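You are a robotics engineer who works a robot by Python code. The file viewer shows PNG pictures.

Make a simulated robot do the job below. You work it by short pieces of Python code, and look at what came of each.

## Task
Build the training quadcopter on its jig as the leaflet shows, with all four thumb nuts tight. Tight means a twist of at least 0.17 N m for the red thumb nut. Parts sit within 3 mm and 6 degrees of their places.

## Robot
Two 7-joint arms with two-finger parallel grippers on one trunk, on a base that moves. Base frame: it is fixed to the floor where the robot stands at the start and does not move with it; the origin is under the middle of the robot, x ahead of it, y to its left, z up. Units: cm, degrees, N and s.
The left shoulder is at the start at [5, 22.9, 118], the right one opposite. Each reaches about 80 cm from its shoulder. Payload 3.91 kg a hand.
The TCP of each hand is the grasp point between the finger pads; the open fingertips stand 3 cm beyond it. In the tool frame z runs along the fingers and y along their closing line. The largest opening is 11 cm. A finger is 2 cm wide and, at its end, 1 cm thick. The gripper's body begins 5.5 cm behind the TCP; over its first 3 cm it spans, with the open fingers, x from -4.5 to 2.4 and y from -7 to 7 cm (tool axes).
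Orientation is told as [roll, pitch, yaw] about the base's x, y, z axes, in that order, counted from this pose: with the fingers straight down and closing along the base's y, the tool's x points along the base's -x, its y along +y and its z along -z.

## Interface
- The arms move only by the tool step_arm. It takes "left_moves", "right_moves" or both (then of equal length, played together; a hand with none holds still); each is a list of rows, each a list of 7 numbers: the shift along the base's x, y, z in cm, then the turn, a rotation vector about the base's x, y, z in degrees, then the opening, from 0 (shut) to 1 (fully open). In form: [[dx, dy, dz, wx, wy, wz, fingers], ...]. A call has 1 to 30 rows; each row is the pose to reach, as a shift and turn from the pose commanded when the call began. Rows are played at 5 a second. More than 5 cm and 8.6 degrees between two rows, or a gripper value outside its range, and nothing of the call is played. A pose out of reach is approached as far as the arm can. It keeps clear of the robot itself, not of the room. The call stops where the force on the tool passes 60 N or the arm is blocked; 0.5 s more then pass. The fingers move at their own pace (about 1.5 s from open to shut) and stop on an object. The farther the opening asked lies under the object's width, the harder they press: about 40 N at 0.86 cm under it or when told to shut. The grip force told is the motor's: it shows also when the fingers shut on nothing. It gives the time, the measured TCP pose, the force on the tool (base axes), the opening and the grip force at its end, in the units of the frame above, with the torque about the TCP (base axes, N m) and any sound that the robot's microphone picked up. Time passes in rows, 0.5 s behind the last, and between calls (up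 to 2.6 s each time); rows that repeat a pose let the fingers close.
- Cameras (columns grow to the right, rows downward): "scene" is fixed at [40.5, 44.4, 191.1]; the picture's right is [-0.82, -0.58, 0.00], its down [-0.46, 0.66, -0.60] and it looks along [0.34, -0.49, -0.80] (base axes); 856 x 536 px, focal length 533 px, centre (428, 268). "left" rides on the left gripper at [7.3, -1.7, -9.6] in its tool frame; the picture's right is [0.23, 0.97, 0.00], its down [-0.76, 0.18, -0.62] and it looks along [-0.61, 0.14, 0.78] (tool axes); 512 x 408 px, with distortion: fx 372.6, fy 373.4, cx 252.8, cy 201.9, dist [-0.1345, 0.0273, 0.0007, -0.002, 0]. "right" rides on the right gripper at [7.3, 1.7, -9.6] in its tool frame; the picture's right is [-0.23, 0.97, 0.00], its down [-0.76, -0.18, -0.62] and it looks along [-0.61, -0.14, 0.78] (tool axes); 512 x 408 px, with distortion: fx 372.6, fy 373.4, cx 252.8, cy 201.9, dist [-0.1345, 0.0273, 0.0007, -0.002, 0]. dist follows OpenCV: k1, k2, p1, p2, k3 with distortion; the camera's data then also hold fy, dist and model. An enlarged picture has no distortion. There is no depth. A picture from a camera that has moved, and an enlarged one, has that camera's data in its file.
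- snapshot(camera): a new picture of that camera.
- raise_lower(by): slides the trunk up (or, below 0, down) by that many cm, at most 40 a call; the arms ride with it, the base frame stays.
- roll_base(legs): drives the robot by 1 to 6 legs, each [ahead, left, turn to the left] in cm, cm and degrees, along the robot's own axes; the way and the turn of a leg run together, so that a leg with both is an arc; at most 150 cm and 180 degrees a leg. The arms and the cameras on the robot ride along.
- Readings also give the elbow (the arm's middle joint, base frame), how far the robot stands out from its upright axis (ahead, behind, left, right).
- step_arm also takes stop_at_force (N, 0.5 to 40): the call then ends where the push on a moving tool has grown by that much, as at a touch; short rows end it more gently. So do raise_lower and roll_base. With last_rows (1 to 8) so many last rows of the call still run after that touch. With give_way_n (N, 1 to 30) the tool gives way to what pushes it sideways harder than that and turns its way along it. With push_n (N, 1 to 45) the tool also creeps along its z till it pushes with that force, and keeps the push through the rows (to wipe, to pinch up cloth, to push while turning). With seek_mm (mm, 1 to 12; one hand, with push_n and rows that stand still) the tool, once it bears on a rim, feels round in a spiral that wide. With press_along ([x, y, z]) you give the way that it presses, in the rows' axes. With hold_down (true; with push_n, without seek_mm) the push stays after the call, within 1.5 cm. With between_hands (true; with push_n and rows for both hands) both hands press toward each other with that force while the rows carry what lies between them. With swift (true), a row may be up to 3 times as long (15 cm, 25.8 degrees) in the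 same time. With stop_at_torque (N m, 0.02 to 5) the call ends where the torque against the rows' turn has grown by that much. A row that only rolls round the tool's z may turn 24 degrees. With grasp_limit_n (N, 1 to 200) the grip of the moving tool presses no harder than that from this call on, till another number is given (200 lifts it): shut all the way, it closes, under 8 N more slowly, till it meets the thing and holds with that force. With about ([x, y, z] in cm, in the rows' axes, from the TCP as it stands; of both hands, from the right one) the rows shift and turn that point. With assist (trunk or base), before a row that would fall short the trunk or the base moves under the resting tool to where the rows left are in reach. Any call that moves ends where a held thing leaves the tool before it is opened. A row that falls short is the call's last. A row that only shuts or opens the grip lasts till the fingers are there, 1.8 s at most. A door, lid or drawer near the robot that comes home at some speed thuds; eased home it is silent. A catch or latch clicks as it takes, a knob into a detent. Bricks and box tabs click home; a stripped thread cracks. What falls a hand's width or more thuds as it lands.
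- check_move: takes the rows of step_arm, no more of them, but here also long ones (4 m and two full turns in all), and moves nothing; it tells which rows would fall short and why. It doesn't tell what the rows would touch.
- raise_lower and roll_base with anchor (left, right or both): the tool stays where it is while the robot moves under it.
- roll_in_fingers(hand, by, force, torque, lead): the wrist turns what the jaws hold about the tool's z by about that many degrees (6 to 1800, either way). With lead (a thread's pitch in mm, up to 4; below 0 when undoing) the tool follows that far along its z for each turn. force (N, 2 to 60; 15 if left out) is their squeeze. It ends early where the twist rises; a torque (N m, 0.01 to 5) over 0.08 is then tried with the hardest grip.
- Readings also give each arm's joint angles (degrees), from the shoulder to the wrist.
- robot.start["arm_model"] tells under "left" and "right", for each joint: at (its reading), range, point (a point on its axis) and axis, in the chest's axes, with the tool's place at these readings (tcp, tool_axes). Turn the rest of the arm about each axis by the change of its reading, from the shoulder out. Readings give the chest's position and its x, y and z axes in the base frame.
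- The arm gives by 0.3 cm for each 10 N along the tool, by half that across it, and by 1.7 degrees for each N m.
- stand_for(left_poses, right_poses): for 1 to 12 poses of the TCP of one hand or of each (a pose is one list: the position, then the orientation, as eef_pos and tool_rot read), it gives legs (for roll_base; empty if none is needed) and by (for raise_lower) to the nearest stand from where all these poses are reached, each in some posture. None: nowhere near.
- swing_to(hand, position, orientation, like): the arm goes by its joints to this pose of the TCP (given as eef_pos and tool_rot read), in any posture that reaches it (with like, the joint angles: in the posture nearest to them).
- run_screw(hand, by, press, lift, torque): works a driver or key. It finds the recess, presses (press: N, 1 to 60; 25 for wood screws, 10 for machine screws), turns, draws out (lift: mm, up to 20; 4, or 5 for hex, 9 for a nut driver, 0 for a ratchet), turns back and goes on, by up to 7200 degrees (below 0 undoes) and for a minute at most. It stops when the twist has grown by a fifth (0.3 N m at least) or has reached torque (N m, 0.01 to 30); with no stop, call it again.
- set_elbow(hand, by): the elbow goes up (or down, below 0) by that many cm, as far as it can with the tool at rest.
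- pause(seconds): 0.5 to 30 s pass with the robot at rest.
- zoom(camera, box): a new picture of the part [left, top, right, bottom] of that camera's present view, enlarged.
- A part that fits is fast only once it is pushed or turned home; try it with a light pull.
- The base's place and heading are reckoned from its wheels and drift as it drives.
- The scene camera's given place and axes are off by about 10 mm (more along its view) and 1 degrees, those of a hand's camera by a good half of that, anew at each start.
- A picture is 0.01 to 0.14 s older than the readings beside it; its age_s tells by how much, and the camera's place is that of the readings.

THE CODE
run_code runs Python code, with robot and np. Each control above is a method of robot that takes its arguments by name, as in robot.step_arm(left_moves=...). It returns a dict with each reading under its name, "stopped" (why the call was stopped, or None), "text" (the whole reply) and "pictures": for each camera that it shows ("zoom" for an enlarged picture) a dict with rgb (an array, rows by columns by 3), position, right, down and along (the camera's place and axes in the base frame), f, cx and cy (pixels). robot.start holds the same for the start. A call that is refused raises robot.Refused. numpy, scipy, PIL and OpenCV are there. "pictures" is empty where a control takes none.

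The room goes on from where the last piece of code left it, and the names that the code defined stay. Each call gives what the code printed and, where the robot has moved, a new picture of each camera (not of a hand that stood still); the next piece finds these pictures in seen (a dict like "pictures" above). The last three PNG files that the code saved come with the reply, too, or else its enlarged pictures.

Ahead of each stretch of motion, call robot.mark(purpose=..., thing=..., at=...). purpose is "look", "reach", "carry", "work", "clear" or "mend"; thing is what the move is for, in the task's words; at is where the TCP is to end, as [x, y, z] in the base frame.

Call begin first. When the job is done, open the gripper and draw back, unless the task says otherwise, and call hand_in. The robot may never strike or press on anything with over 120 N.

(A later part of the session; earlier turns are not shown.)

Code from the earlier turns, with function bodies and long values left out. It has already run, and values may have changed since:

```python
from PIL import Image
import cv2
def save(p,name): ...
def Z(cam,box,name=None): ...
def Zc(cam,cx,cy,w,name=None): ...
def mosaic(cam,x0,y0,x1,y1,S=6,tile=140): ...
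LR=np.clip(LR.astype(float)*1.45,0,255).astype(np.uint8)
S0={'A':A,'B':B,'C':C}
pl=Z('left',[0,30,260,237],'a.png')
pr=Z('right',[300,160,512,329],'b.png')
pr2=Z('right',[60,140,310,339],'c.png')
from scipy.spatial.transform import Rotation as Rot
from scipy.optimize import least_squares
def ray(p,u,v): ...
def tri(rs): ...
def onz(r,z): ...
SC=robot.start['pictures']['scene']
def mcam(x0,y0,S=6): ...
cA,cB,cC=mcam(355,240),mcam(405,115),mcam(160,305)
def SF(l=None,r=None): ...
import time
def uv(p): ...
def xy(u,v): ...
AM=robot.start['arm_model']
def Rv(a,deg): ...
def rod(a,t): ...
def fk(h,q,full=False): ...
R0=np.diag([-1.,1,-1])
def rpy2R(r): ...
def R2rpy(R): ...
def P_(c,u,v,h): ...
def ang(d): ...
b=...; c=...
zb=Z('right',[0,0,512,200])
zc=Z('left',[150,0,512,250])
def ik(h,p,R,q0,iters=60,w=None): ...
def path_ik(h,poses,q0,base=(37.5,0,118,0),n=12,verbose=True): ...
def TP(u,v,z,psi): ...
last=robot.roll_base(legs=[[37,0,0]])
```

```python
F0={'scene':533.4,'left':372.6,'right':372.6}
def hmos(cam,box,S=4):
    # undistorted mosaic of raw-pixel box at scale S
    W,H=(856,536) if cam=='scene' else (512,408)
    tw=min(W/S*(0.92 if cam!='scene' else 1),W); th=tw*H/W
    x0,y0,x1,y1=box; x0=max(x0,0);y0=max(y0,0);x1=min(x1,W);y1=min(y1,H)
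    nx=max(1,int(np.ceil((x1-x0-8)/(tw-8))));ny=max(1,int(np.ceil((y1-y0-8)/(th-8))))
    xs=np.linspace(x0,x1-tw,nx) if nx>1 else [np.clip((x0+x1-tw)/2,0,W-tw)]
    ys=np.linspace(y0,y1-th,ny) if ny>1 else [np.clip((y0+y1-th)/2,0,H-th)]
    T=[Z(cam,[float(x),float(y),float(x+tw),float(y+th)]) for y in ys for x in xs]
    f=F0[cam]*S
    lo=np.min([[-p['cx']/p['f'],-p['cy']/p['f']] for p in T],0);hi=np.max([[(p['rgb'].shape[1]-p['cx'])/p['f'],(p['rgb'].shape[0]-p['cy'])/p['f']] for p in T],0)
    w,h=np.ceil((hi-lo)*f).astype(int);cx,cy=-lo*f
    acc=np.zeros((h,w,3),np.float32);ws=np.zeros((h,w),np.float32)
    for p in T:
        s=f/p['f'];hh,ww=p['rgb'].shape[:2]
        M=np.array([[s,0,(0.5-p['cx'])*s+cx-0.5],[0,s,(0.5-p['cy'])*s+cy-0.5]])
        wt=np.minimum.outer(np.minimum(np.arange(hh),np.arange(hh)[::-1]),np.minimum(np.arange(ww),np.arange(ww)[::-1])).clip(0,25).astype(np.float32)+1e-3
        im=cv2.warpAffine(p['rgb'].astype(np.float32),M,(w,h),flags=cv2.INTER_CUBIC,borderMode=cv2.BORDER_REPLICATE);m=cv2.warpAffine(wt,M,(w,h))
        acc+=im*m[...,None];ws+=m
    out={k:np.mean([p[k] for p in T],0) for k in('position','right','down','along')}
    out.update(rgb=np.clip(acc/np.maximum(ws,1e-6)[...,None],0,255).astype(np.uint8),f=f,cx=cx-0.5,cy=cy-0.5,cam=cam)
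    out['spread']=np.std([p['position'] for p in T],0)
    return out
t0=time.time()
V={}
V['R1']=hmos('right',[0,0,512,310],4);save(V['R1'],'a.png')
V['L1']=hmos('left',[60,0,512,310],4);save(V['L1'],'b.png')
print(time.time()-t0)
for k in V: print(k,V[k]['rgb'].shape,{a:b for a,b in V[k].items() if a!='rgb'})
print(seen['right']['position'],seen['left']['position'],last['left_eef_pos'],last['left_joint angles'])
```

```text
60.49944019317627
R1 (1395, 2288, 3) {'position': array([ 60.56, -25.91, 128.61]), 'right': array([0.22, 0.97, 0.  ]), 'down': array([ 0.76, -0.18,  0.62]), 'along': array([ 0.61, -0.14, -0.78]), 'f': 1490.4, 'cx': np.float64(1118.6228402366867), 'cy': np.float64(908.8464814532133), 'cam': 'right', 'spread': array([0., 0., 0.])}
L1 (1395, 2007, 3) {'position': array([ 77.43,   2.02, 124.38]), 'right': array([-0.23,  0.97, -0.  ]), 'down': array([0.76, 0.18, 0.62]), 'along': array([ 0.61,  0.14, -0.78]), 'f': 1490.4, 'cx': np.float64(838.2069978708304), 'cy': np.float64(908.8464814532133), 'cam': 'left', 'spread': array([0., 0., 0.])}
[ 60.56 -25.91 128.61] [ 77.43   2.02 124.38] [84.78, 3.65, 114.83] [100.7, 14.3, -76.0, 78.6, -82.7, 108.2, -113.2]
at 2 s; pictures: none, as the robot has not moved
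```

View /workdir/runs/start0/a.png

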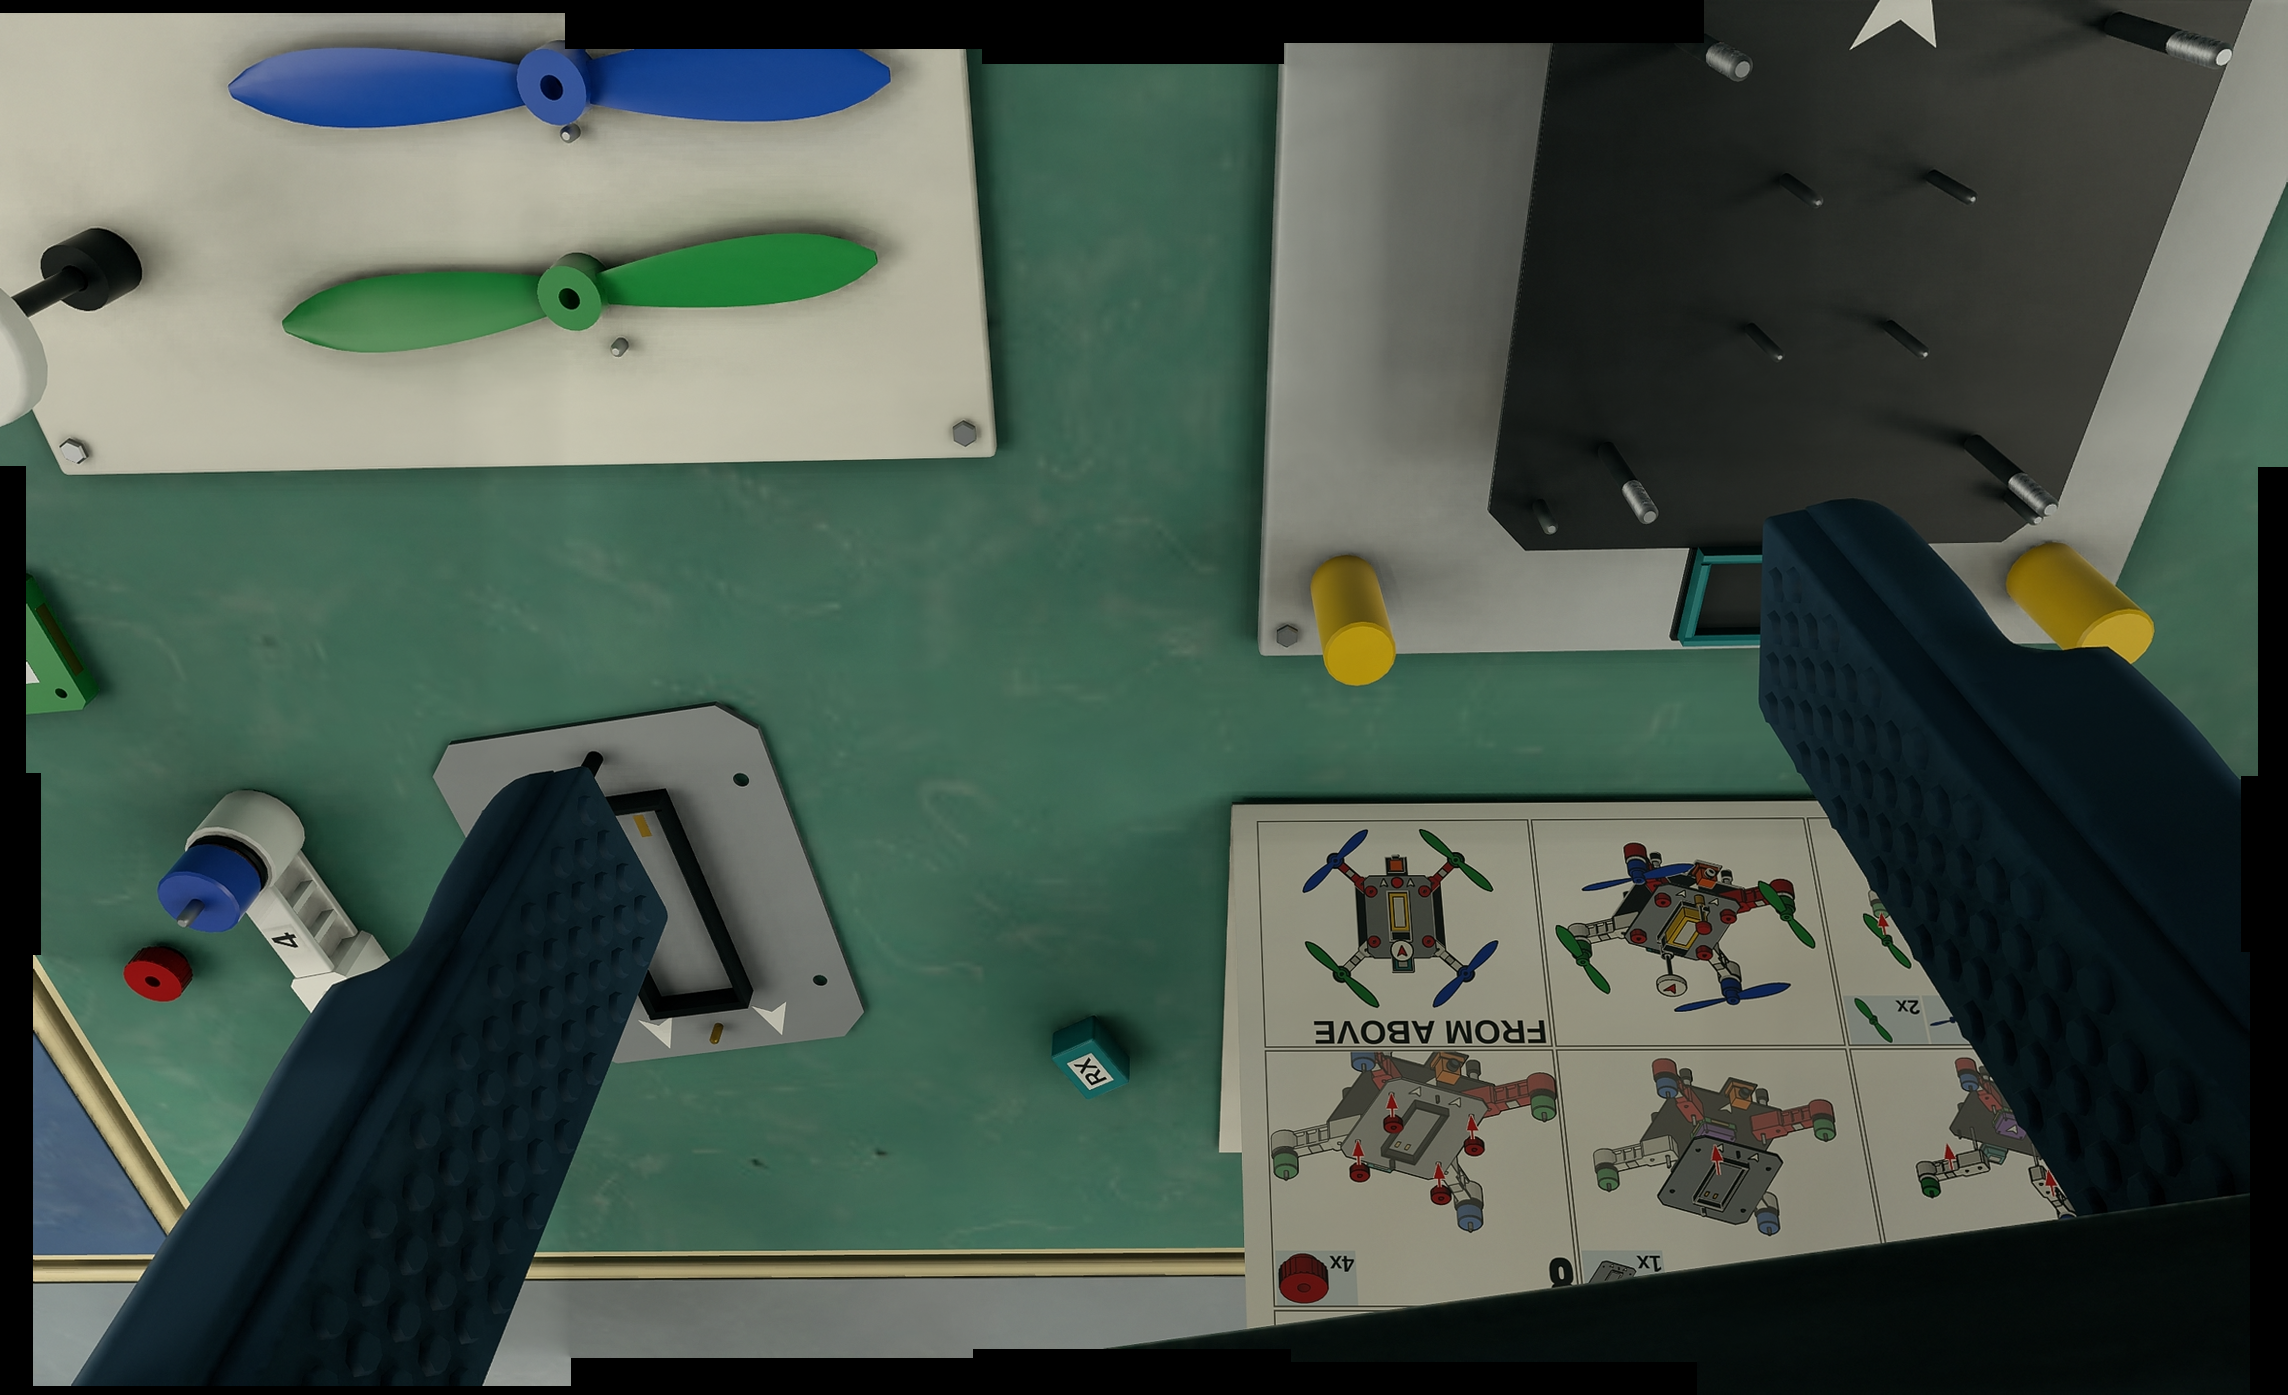

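View /workdir/runs/start0/b.png

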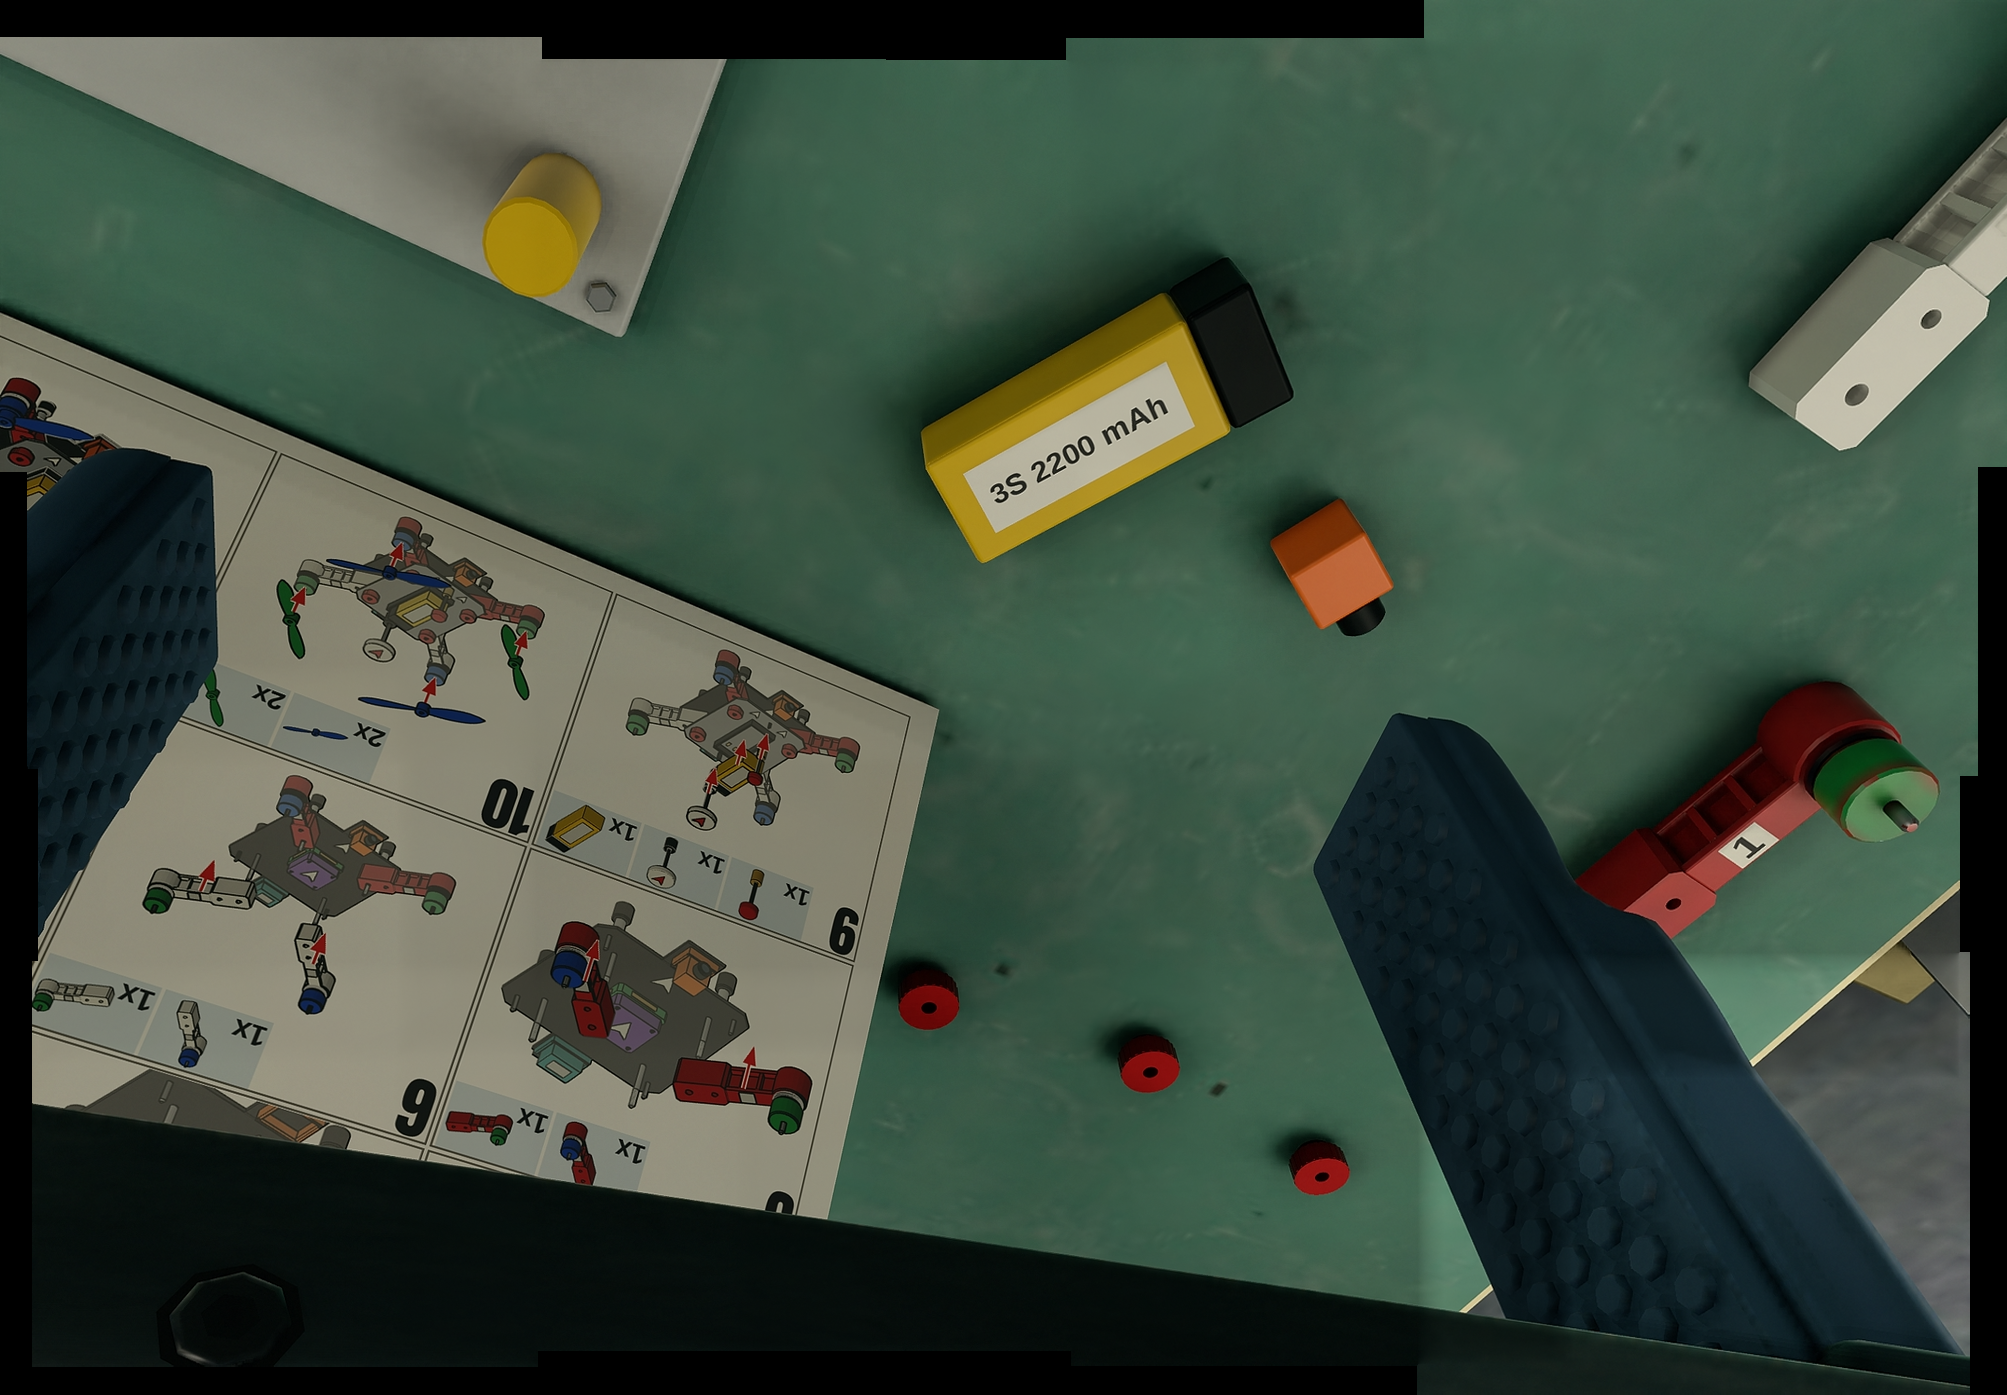

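```python
def T4(R,t): T=np.eye(4);T[:3,:3]=R;T[:3,3]=t;return T
def inv(T): return T4(T[:3,:3].T,-T[:3,:3].T@T[:3,3])
def orth(M): u,s,vt=np.linalg.svd(M);return u@vt
def d6(x): return T4(Rot.from_rotvec(np.radians(x[3:6])).as_matrix(),x[:3])
def Rz(a): a=np.radians(a);return np.array([[np.cos(a),-np.sin(a),0],[np.sin(a),np.cos(a),0],[0,0,1]])
def camT(p): return T4(orth(np.array([p['right'],p['down'],p['along']]).T),p['position'])
NOM={'left':T4(orth(np.array([[.2273,.9738,0],[-.762,.178,-.623],[-.6065,.1415,.7823]]).T),[7.3,-1.7,-9.6]),
     'right':T4(orth(np.array([[-.2273,.9738,0],[-.762,-.178,-.623],[-.6065,-.1415,.7823]]).T),[7.3,1.7,-9.6])}
def eefT(r,h): return T4(rpy2R(r[h+'_tool_rot']),r[h+'_eef_pos'])
def avgT(Ts): return T4(orth(np.mean([T[:3,:3] for T in Ts],0)),np.mean([T[:3,3] for T in Ts],0))
def tag(v,r,stand):
    h=v['cam'];v['Tt']=avgT([eefT(r,h),camT(v)@inv(NOM[h])]);v['stand']=stand;v['w']=r[h+'_width'];return v
tag(V['R1'],last,'A');tag(V['L1'],last,'A')
for n,c_,im in(('sA',cA,S0['A']),('sB',cB,S0['B']),('sC',cC,S0['C'])): V[n]=dict(c_,cam='scene',rgb=im)
for n,p,h in(('L0',pl,'left'),('R0a',pr,'right'),('R0b',pr2,'right')): V[n]=tag(dict(p,cam=h,cx=p['cx']-.5,cy=p['cy']-.5),robot.start,'0')
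PR={};PV={}   # priors (mean,sigma) and values
def par(n,m,s):
    if n not in PR: PR[n]=(np.array(m,float).ravel(),np.broadcast_to(np.array(s,float),np.array(m).ravel().shape).copy());PV[n]=np.array(m,float).ravel()
par('mount_left',[0]*6,[.35]*3+[.4]*3);par('mount_right',[0]*6,[.35]*3+[.4]*3);par('scene',[0]*6,[2]*3+[1]*3)
par('zt',[84.5],5);par('st0',[72.5,-9.4,-11.5],[5,5,3]);par('dstA',[0,0,0],[.6,.6,.4])
par('fing',[.8,3.0],[.3,.05])
def standT(s,P=None):  # world(jig) -> reckoned base
    P=P or PV; x=P['st0'].copy()
    if s!='0': x=x+P['dst'+s]
    return T4(Rz(x[2]),[x[0],x[1],P['zt'][0]])
SCW=T4(Rz(-11.5),[72.5,-9.4,84.5])
def mountT(h,P=None): return NOM[h]@d6((P or PV)['mount_'+h])
def toolW(v,P=None,n=None):
    P=P or PV; T=inv(standT(v['stand'],P))@v['Tt']
    if n and 'dv'+n in P: T=T@d6(P['dv'+n])
    return T
def camW(n,P=None):
    P=P or PV;v=V[n]
    if v['cam']=='scene': return inv(SCW)@camT(SC)@d6(P['scene'])
    return toolW(v,P,v.get('pose',n))@mountT(v['cam'],P)
SG={'FL':(1,1),'FR':(1,-1),'NL':(-1,1),'NR':(-1,-1)}
for n,m in(('bolt',[12.6,1]),('post',[11.1,5]),('stud',[4.9,9]),('pin',[1.75,7.5]),('loc',[6.5,7])): par(n,m,3)
par('arrow',[-6.5,-4.6,1,5.5],3)
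PT={}
for n in('bolt','post','stud','pin','loc'):
    for k,s in SG.items(): PT[n+k]=(lambda P,n=n,s=s: np.array([s[0]*P[n][0],s[1]*P[n][0],P[n][1]]))
PT['arT']=lambda P:np.array([P['arrow'][0],0,P['arrow'][3]])
PT['arL']=lambda P:np.array([P['arrow'][1],P['arrow'][2],P['arrow'][3]]);PT['arR']=lambda P:np.array([P['arrow'][1],-P['arrow'][2],P['arrow'][3]])
OB=[];FOB=[]
def wray(n,u,v):
    T=camW(n);w=V[n];d=T[:3,:3]@np.array([(u-w['cx'])/w['f'],(v-w['cy'])/w['f'],1]);return T[:3,3],d/np.linalg.norm(d)
def W(n,u,v,z): return onz(wray(n,u,v),z)
def proj(n,X,T=None):
    T=camW(n) if T is None else T;w=V[n];c=(np.atleast_2d(X)-T[:3,3])@T[:3,:3]
    return (c[:,:2]/c[:,2:]*w['f']+[w['cx'],w['cy']]).squeeze()
def ob(n,pt,u,v,zg=None,z0=1,s=1.5):
    if V[n]['cam']!='scene': par('dv'+V[n].get('pose',n),[0]*6,[.07]*3+[.1]*3)
    if pt not in PT:
        X=W(n,u,v,z0)
        if zg is None: par('p'+pt,X,10);PT[pt]=lambda P,pt=pt:P['p'+pt]
        elif zg==0: par('p'+pt,W(n,u,v,0)[:2],10);PT[pt]=lambda P,pt=pt:np.r_[P['p'+pt],0]
        else: par('z'+zg,[z0],5);par('p'+pt,X[:2],10);PT[pt]=lambda P,pt=pt,zg=zg:np.r_[P['p'+pt],P['z'+zg]]
    OB.append((n,pt,u,v,s))
def fob(n,sy,sx,u,v,s=4): FOB.append((n,sy,sx,u,v,s))
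EXTRA=[]
def BA(show=3.0):
    ks=list(PR);sz=np.cumsum([0]+[len(PV[k]) for k in ks]);x0=np.concatenate([PV[k] for k in ks])
    m=np.concatenate([PR[k][0] for k in ks]);sg=np.concatenate([PR[k][1] for k in ks])
    vs=sorted({o[0] for o in OB});ps=sorted({o[1] for o in OB});vi=np.array([vs.index(o[0]) for o in OB]);pi=np.array([ps.index(o[1]) for o in OB])
    UV=np.array([o[2:4] for o in OB],float);SS=np.array([o[4] for o in OB])[:,None];K=np.array([[V[n]['f'],V[n]['cx'],V[n]['cy']] for n in vs])[vi]
    def fun(x,raw=False):
        P={k:x[sz[i]:sz[i+1]] for i,k in enumerate(ks)}
        Ts=np.array([camW(n,P) for n in vs])[vi];X=np.array([PT[p](P) for p in ps])[pi]
        c=np.einsum('ni,nij->nj',X-Ts[:,:3,3],Ts[:,:3,:3]);r=c[:,:2]/c[:,2:]*K[:,:1]+K[:,1:]-UV
        M={h:mountT(h,P) for h in NOM}
        rf=np.array([proj(n,[sx*P['fing'][0],sy*V[n]['w']/2,P['fing'][1]],M[V[n]['cam']])-[u,v] for n,sy,sx,u,v,s in FOB])
        if raw: return r,rf
        r=r/SS;nr=np.linalg.norm(r,axis=1,keepdims=True);r=r*np.sqrt(np.minimum(1,2.5/np.maximum(nr,1e-9)))
        return np.concatenate([r.ravel(),(rf/np.array([o[5] for o in FOB])[:,None]).ravel(),(x-m)/sg]+[np.ravel(e(P)) for e in EXTRA])
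    s=least_squares(fun,x0,method='lm',max_nfev=15*len(x0))
    for i,k in enumerate(ks): PV[k]=s.x[sz[i]:sz[i+1]].copy()
    sd=np.sqrt(np.diag(np.linalg.inv(s.jac.T@s.jac)));global SD;SD={k:sd[sz[i]:sz[i+1]] for i,k in enumerate(ks)}
    r,rf=fun(s.x,True);print('rms',np.sqrt((r**2).mean()),'fing',np.sqrt((rf**2).mean()))
    for o,e in zip(OB,r):
        if np.linalg.norm(e)/o[4]>show: print('  bad',o,e)
def shw(*ks):
    for k in ks: print(k,np.round(PV[k],3).tolist(),'+-',np.round(SD[k],3).tolist())
V['R0a']['pose']='R0';V['R0b']['pose']='R0'
for p,u,v in [('boltNL',557,963),('boltNR',1044,524),('boltFL',87,497),('postNL',561,840),('postNR',994,460),('postFL',143,436),('postFR',572,114),('arT',700,564),('arR',674,508),('arL',636,540),('studFR',572,224),('studNR',765,386),('studNL',568,549),('studFL',377,375),('pinFR',570,356),('pinNR',638,416),('pinNL',568,473),('pinFL',500,411),('locFL',317,416),('locNR',821,431),('locNL',565,646)]: ob('sA',p,u,v)
for p,u,v in [('boltFR',1287,635),('postFR',1360,654),('studFR',1650,517),('studFL',2050,508),('studNR',1743,69),('studNL',2224,56),('pinNR',1819,202),('pinNL',1973,198),('pinFR',1779,357),('pinFL',1925,353),('locFR',1551,528),('arR',1850,49),('arL',1936,47)]: ob('R1',p,u,v)
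ob('L1','postFL',531,248);ob('L1','boltFL',601,297)
for p,u,v in [('boltNR',43,89),('boltNL',447,251),('postNR',33,156),('postNL',408,297),('arT',220,288),('arR',198,311),('arL',228,319)]: ob('L0',p,u,v)
for p,u,v in [('boltNR',94,84),('postNR',128,146),('arT',285,194),('boltFR',56,317)]: ob('R0a',p,u,v)
def pair(p,a,pa,b,pb,zg=None,z0=1,s=1.5): ob(a,p,*pa,zg=zg,z0=z0,s=s);ob(b,p,*pb,s=s)
for i,(a_,b_) in enumerate([((549,178),(1003,969)),((273,319),(1219,1089)),((915,451),(1205,484)),((982,821),(1689,153))]): pair('spL%d'%i,'sC',a_,'L1',b_,0,s=2)
for i,(a_,b_) in enumerate([((214,328),(759,1163)),((137,390),(881,1153)),((803,490),(267,641))]): pair('spR%d'%i,'sB',a_,'R1',b_,0,s=2)
pair('bbFL','sB',(556,853),'R1',(964,433),'bb');pair('bbFR','sB',(970,526),'R1',(74,451),'bb');ob('R0b','bbFL',438,270);ob('R0b','bbFR',142,272);pair('bbNR','sB',(1400,810),'R0b',(68,68),'bb')
pair('pg1','sB',(809,763),'R1',(569,298),'hub',2);pair('pb1','sB',(894,845),'R1',(551,87),'hub',2);pair('pb2','sB',(989,866),'R0b',(323,203),'hub',2);pair('pg2','sB',(1053,964),'R0b',(315,126),'hub',2)
pair('th1','sB',(485,587),'R1',(741,779),'top',.3);pair('th2','sB',(310,490),'R1',(820,980),'top',.3);pair('ta1','sB',(296,436),'R1',(783,1035),'top',.3);pair('ta2','sB',(358,378),'R1',(670,1048),'top',.3)
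pair('gh3','sB',(885,385),'R1',(61,693),'green',.8);pair('nut4','sB',(709,226),'R1',(152,981),'nut');pair('sh4','sB',(741,281),'R1',(183,920),'shaft',6)
pair('lfR','sB',(176,777),'R1',(1232,803));pair('lfL','sC',(845,207),'L1',(938,709))
for i,(a_,b_) in enumerate([((1036,258),(964,472)),((1043,405),(1166,362)),((987,411),(1195,426)),((982,265),(996,532))]): pair('bl%d'%i,'sC',a_,'L1',b_,'bat',2.5)
pair('nut1','sC',(567,98),'L1',(929,1008),'nut');pair('nut2','sC',(364,250),'L1',(1150,1072),'nut');pair('nut3','sC',(103,371),'L1',(1322,1177),'nut')
pair('a2i','sC',(747,881),'L1',(1857,395),'arm',2.5);pair('a2o','sC',(782,936),'L1',(1931,319),'arm',2.5);pair('a1o','sC',(289,719),'L1',(1673,904),'arm',2.5);pair('sh1','sC',(330,846),'L1',(1911,826),'shaft',6)
for a_ in [('R1',1,1,1763,518),('R1',1,-1,1759,706),('R1',-1,1,589,767),('R1',-1,-1,667,915),('L1',-1,1,212,468),('L1',-1,-1,217,662),('L1',1,1,1393,713),('L1',1,-1,1314,870)]: fob(*a_)
t0=time.time();BA();print(time.time()-t0)
shw('mount_left','mount_right','scene','zt','st0','dstA','fing','bolt','post','stud','pin','loc','arrow',*[k for k in PV if k[0]=='z'])
```

```text
rms 2.6548432348053077 fing 1.1438910703988876
  bad ('R0b', 'pb2', 323, 203, 1.5) [-27.81 -28.83]
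5.164973974227905
mount_left [0.191, 0.227, 0.393, 0.438, 0.075, 0.313] +- [0.062, 0.054, 0.06, 0.156, 0.209, 0.116]
mount_right [-0.254, -0.311, 0.288, 0.076, -0.621, -0.015] +- [0.05, 0.049, 0.06, 0.127, 0.16, 0.122]
scene [0.985, 0.654, -2.021, 0.5, -0.478, -0.142] +- [0.209, 0.274, 0.508, 0.113, 0.098, 0.058]
zt [81.985] +- [0.2]
st0 [75.115, -11.372, -12.303] +- [0.193, 0.137, 0.181]
dstA [-0.194, 0.291, 0.25] +- [0.179, 0.129, 0.165]
fing [0.952, 2.988] +- [0.015, 0.049]
bolt [13.055, 1.361] +- [0.054, 0.138]
post [11.284, 5.874] +- [0.046, 0.134]
stud [4.991, 10.472] +- [0.02, 0.136]
pin [1.801, 8.266] +- [0.012, 0.135]
loc [6.591, 7.574] +- [0.031, 0.139]
arrow [-6.935, -4.603, 0.995, 6.033] +- [0.06, 0.028, 0.021, 0.138]
zt [81.985] +- [0.2]
zbb [0.921] +- [0.189]
zhub [2.143] +- [0.198]
ztop [0.33] +- [0.158]
zgreen [1.112] +- [0.894]
znut [1.371] +- [0.109]
zshaft [5.955] +- [0.108]
zbat [2.808] +- [0.1]
zarm [2.539] +- [0.089]
at 2 s; pictures: none, as the robot has not moved
```

```python
OB[:]=[o for o in OB if o[:2]!=('R0b','pb2')];ob('R0b','pb2',295,174);ob('R0b','pb1',323,203);ob('R0b','pg1',318,246)
BA();shw('mount_left','mount_right','scene','zt','st0','dstA','fing','bolt','post','stud','pin','loc','arrow',*[k for k in PV if k[0]=='z'])
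def quad(n,ps,z):
    g=np.array([W(n,*p,z) for p in ps]);print('c',g.mean(0),[(ang(g[i]-g[i-1]),float(round(np.linalg.norm(g[i]-g[i-1]),2))) for i in range(len(g))]);return g
quad('sB',[(928,348),(990,382),(947,421),(885,385)],.9)
quad('sC',[(1362,820),(1414,913),(1317,970),(1267,875)],1)
def crop(n,u,v,w,k=4,name=None):
    im=V[n]['rgb'];M=np.array([[k,0,-(u-w/2)*k],[0,k,-(v-w/2)*k]],float);o=cv2.warpAffine(im,M,(int(w*k),int(w*k)),flags=cv2.INTER_CUBIC)
    if name: Image.fromarray(o).save(name)
    return o
g1=crop('sB',938,390,170);g2=crop('R1',1090,1057,136,5)
lf=cv2.resize(LR[160:500,680:1020],(680,680),interpolation=cv2.INTER_CUBIC)
Image.fromarray(np.clip(np.hstack([g1*1.3,g2*1.6,lf]),0,255).astype(np.uint8)).resize((1836,612)).save('a.png')
```

```text
rms 0.42833065797798847 fing 1.144240647890282
mount_left [0.191, 0.226, 0.393, 0.435, 0.074, 0.316] +- [0.062, 0.054, 0.06, 0.156, 0.208, 0.115]
mount_right [-0.254, -0.313, 0.287, 0.07, -0.62, -0.017] +- [0.05, 0.048, 0.06, 0.125, 0.16, 0.122]
scene [0.993, 0.657, -2.004, 0.5, -0.481, -0.138] +- [0.208, 0.273, 0.507, 0.113, 0.098, 0.057]
zt [81.99] +- [0.2]
st0 [75.113, -11.372, -12.318] +- [0.193, 0.137, 0.18]
dstA [-0.192, 0.292, 0.264] +- [0.179, 0.128, 0.163]
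fing [0.952, 2.988] +- [0.015, 0.049]
bolt [13.053, 1.36] +- [0.054, 0.138]
post [11.283, 5.871] +- [0.046, 0.134]
stud [4.99, 10.468] +- [0.02, 0.136]
pin [1.801, 8.262] +- [0.012, 0.135]
loc [6.59, 7.57] +- [0.031, 0.139]
arrow [-6.933, -4.603, 0.995, 6.03] +- [0.06, 0.028, 0.021, 0.138]
zt [81.99] +- [0.2]
zbb [0.928] +- [0.189]
zhub [2.067] +- [0.176]
ztop [0.327] +- [0.158]
zgreen [1.101] +- [0.893]
znut [1.372] +- [0.109]
zshaft [5.955] +- [0.108]
zbat [2.808] +- [0.1]
zarm [2.539] +- [0.089]
c [ 13.06 -57.8    0.9 ] [(-86.6, 3.53), (-175.2, 3.53), (94.1, 3.61), (3.5, 3.58)]
c [-12.24  30.15   1.  ] [(-102.1, 3.58), (168.1, 3.61), (77.7, 3.61), (-12.3, 3.6)]
at 2 s; pictures: a.png
```

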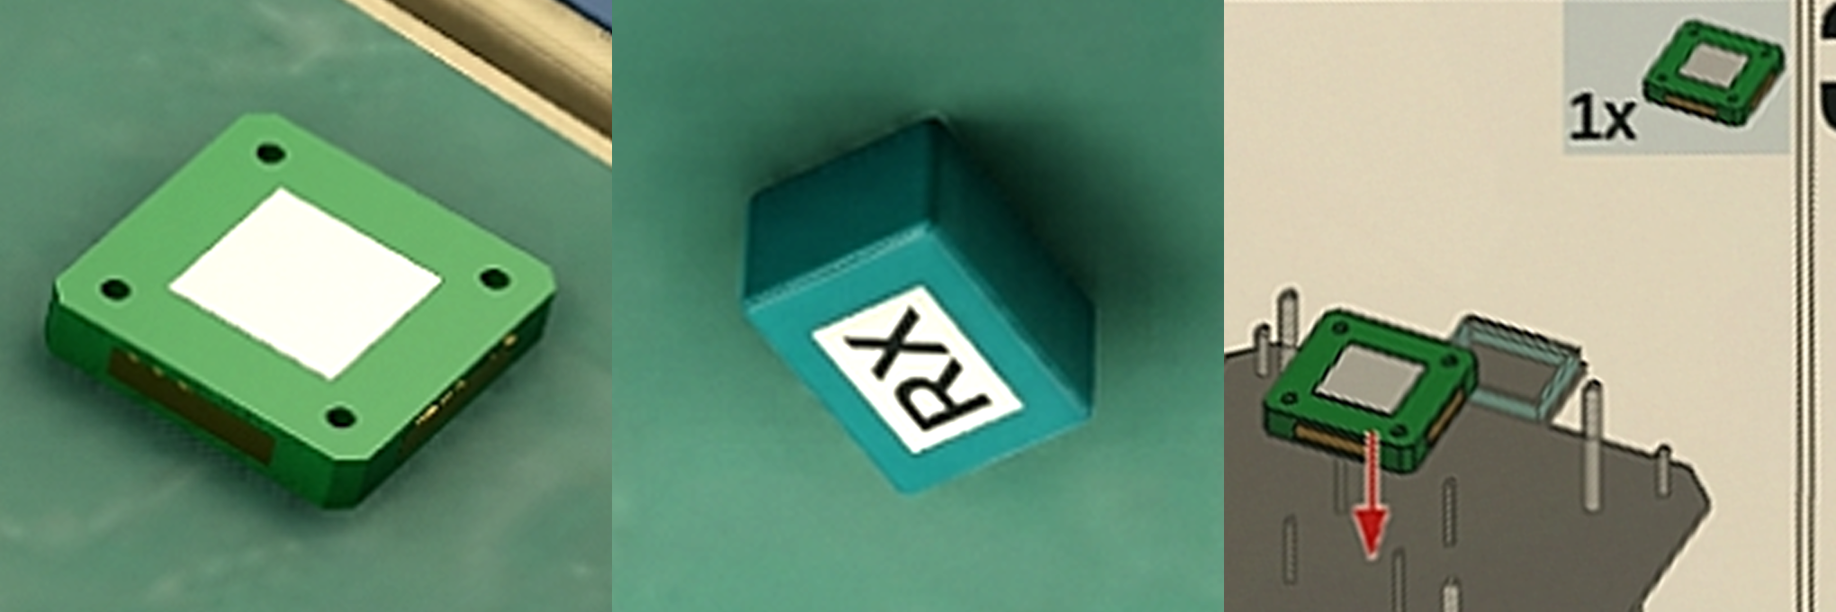

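```python
STAND='A'
CUR={'right':V['R1']['Tt'].copy(),'left':V['L1']['Tt'].copy()};PSI={'right':12.,'left':12.};OPEN={'right':11.,'left':11.}
def pR(p): return Rot.from_rotvec(np.radians([p[4],p[5],0])).as_matrix()@Rz(p[3])@R0
def T2p(T,psi0):
    z=T[:3,2];ax=np.cross([0,0,-1],z);s=np.linalg.norm(ax);rv=ax/s*np.arcsin(min(s,1)) if s>1e-9 else np.zeros(3)
    Rr=Rot.from_rotvec(-rv).as_matrix()@T[:3,:3]@R0.T;psi=np.degrees(np.arctan2(Rr[1,0],Rr[0,0]));psi=psi0+(psi-psi0+180)%360-180
    return np.r_[T[:3,3],psi,np.degrees(rv[:2])]
def p2T(p): return T4(pR(p),p[:3])
def cur(h): return np.r_[T2p(inv(standT(STAND))@CUR[h],PSI[h]),OPEN[h]]
def wp(u,v,z,psi,o,tx=0,ty=0): return np.array([u,v,z,psi,tx,ty,o],float)
def dense(pts,r):
    pts=[np.array(p,float) for p in pts];out=[pts[0]]
    ln=lambda a,b:max(np.linalg.norm((b-a)[:3]),np.linalg.norm((b-a)[3:6])*.5,1e-6)
    for i in range(1,len(pts)):
        a,b=pts[i-1],pts[i]
        if i<len(pts)-1:
            c=pts[i+1];ri=r[i-1] if hasattr(r,'__len__') else r;s=b+(a-b)*min(ri/ln(a,b),.5 if i>1 else .9);e=b+(c-b)*min(ri/ln(b,c),.5 if i<len(pts)-2 else .9)
            p0=out[-1];out+=[p0+(s-p0)*t for t in np.linspace(0,1,20)[1:]]
            out+=[(1-t)**2*s+2*t*(1-t)*b+t*t*e for t in np.linspace(0,1,20)[1:]]
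        else: p0=out[-1];out+=[p0+(b-p0)*t for t in np.linspace(0,1,20)[1:]]
    return np.array(out)
def plen(D,v,w): d=np.diff(D,axis=0);return np.r_[0,np.cumsum(np.maximum.reduce([np.linalg.norm(d[:,:3],axis=1)/v,np.linalg.norm(d[:,3:6],axis=1)/w,np.abs(d[:,6])/3,np.full(len(d),1e-9)]))]
def prof(N,ease):
    w=np.ones(N)
    if ease:
        for i,f in((0,.5),(N-1,.3),(N-2,.65)):
            if 0<=i<N: w[i]=min(w[i],f)
    return np.cumsum(w)/w.sum()
def plan(paths,v=4.5,w=8.2,r=5,ease=True,N=None):
    Ds={h:dense([cur(h)]+list(p),r) for h,p in paths.items()};Ls={h:plen(D,v,w) for h,D in Ds.items()}
    N=N or max(1,int(np.ceil(max(L[-1] for L in Ls.values())+(1.55 if ease else 0))))
    return {h:np.array([np.interp(prof(N,ease)*Ls[h][-1],Ls[h],D[:,k]) for k in range(7)]).T for h,D in Ds.items()}
def torows(h,Ps):
    Rb=standT(STAND)[:3,:3];c=cur(h);Rc=pR(c);rows=[]
    for p in Ps:
        rv=Rot.from_matrix(pR(p)@Rc.T).as_rotvec(degrees=True)
        rows.append([float(x) for x in np.r_[Rb@(p[:3]-c[:3]),Rb@rv,np.clip(p[6]/11,0,1)]])
    return rows
def brief(r,hs=('left','right')):
    s='t %.1f stopped %s'%(r['t'],r['stopped'])
    for h in hs:
        p=T2p(inv(standT(STAND))@eefT(r,h),PSI[h])
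        s+='\n %s %s F%s M%s w %.2f g %.0f q%s'%(h[0],np.round(p,2),np.round(standT(STAND)[:3,:3].T@np.array(r[h+'_wrist_force']),1),np.array(r[h+'_moment']),r[h+'_width'],r[h+'_finger_force'],np.round(r[h+'_joint angles']).astype(int))
    known=('t:','left_','right_','trunk tr','robot x','stands out','chest ')
    ex=[l for l in r['text'].split('\n') if not l.startswith(known)]
    print(s+' chest z %.1f'%r['chest position'][2],*ex,sep='\n ')
def readT(r,h):
    Ts=[eefT(r,h)]
    if h in r['pictures']: Ts.append(camT(r['pictures'][h])@inv(NOM[h]))
    return avgT(Ts)
def blend(A,B,k): return T4(orth(A[:3,:3]*(1-k)+B[:3,:3]*k),A[:3,3]*(1-k)+B[:3,3]*k)
def run(Ps,free=True,quiet=False,**kw):
    global last
    n=len(next(iter(Ps.values())))
    for i in range(0,n,30):
        part={h:P[i:i+30] for h,P in Ps.items()}
        last=robot.step_arm(**{h+'_moves':torows(h,P) for h,P in part.items()},**kw)
        for h,P in part.items():
            pred=standT(STAND)@p2T(P[-1]);rd=readT(last,h);d=np.linalg.norm(pred[:3,3]-CUR[h][:3,3]);e=rd[:3,3]-pred[:3,3];ea=np.degrees(Rot.from_matrix(rd[:3,:3]@pred[:3,:3].T).magnitude())
            ok=free and not last['stopped'] and np.linalg.norm(e)<.45 and ea<1
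            CUR[h]=blend(pred,rd,.4 if d>8 else 0) if ok else rd
            if not quiet: print(' ',h,'read-pred',standT(STAND)[:3,:3].T@e,'%.2f deg'%ea)
            PSI[h]=T2p(inv(standT(STAND))@CUR[h],P[-1][3])[3];OPEN[h]=P[-1][6]
        if last['stopped']: break
    if not quiet or last['stopped']: brief(last,list(Ps))
    return last
def chk(Ps):
    q=robot.check_move(**{h+'_moves':torows(h,P[:30]) for h,P in Ps.items()});print(len(next(iter(Ps.values()))),'rows:',q['text']);return q
def mark(purpose,thing,p): robot.mark(purpose=purpose,thing=thing,at=[float(round(x,1)) for x in (standT(STAND)@np.r_[p[:3],1])[:3]])
rxl=quad('R1',[(1022+(x-612)/4.5,989+y/4.5) for x,y in [(742,303),(932,222),(1096,415),(905,497)]],1.8)
print(cur('right'),cur('left'))
P1=plan({'right':[wp(10,-52,22,-75,7.5),wp(13.06,-57.8,10,-86,7)],'left':[wp(-12.24,30.15,10,78,7)]})
chk(P1)
```

```text
c [ 32.82 -20.35   1.8 ] [(-151.2, 2.92), (119.1, 2.04), (30.1, 2.88), (-59.8, 2.11)]
[ -3.44 -17.62  37.09  12.13  -0.03  -0.    11.  ] [ 6.53 16.5  32.82 12.19  0.06 -0.02 11.  ]
15 rows: every row is in reach
at 2 s; pictures: scene
```

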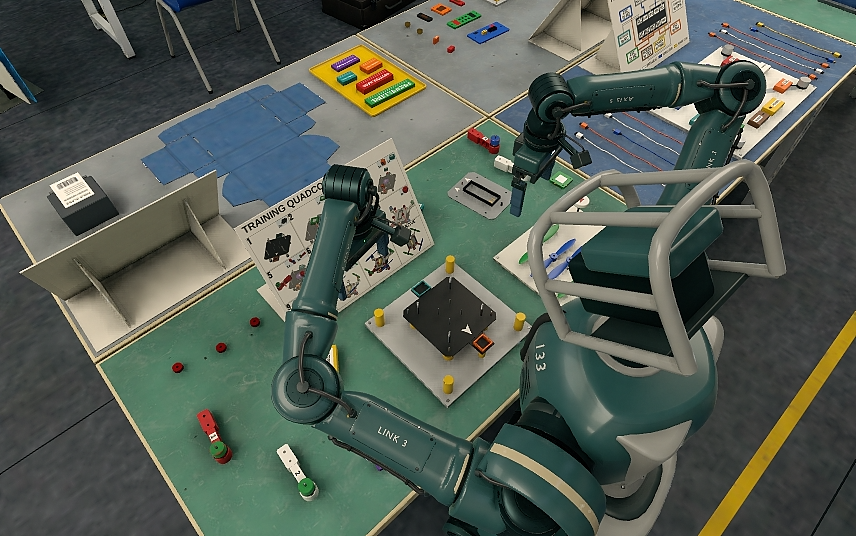

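```python
mark('reach','green board and purple board',[13.06,-57.8,10])
run(P1)
KK=(372.6,373.4,252.8,201.9,[-0.1345,0.0273,0.0007,-0.002,0])
def rawpx(h,X,T=None):
    T=inv(standT(STAND))@CUR[h]@mountT(h) if T is None else T;c=(np.atleast_2d(X)-T[:3,3])@T[:3,:3]
    return cv2.projectPoints(c,np.zeros(3),np.zeros(3),np.array([[KK[0],0,KK[2]],[0,KK[1],KK[3]],[0,0,1]]),np.array(KK[4]))[0][:,0]
def look(n,h,box=(0,0,512,320),S=2,name=None,gain=1.3):
    v=hmos(h,box,S);tag(v,last,STAND);v['Tt']=blend(v['Tt'],CUR[h],.5);V[n]=v
    par('dv'+n,[0]*6,[.07]*3+[.1]*3)
    if name: Image.fromarray(np.clip(v['rgb']*gain,0,255).astype(np.uint8)).save(name)
    print(n,v['rgb'].shape);return v
look('R2','right',S=2.5,name='a.png');look('L2','left',S=2.5,name='b.png')
```

```text
right read-pred [-0.07 -0.03  0.02] 0.11 deg
  left read-pred [ 0.07 -0.01 -0.  ] 0.27 deg
t 6.3 stopped None
 r [ 12.99 -57.83  10.02 -86.05  -0.1   -0.01] F[ 0.1 -1.   0.4] M[-0.02 -0.01  0.01] w 6.95 g 0 q[ -66  120    0   40  -23   64 -129]
 l [-12.17  30.14  10.    77.75   0.1   -0.02] F[-0.1 -0.1  0.3] M[-0.01 -0.01  0.01] w 6.95 g 0 q[  82   59  -97  132 -102   82  -41] chest z 118.0
 left joints allow a turn about the tool's z of: [130.0, -210.0]
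 right joints allow a turn about the tool's z of: [300.0, -40.0]
R2 (899, 1430, 3)
L2 (899, 1430, 3)
at 6 s; pictures: scene, right, left, a.png, b.png
```

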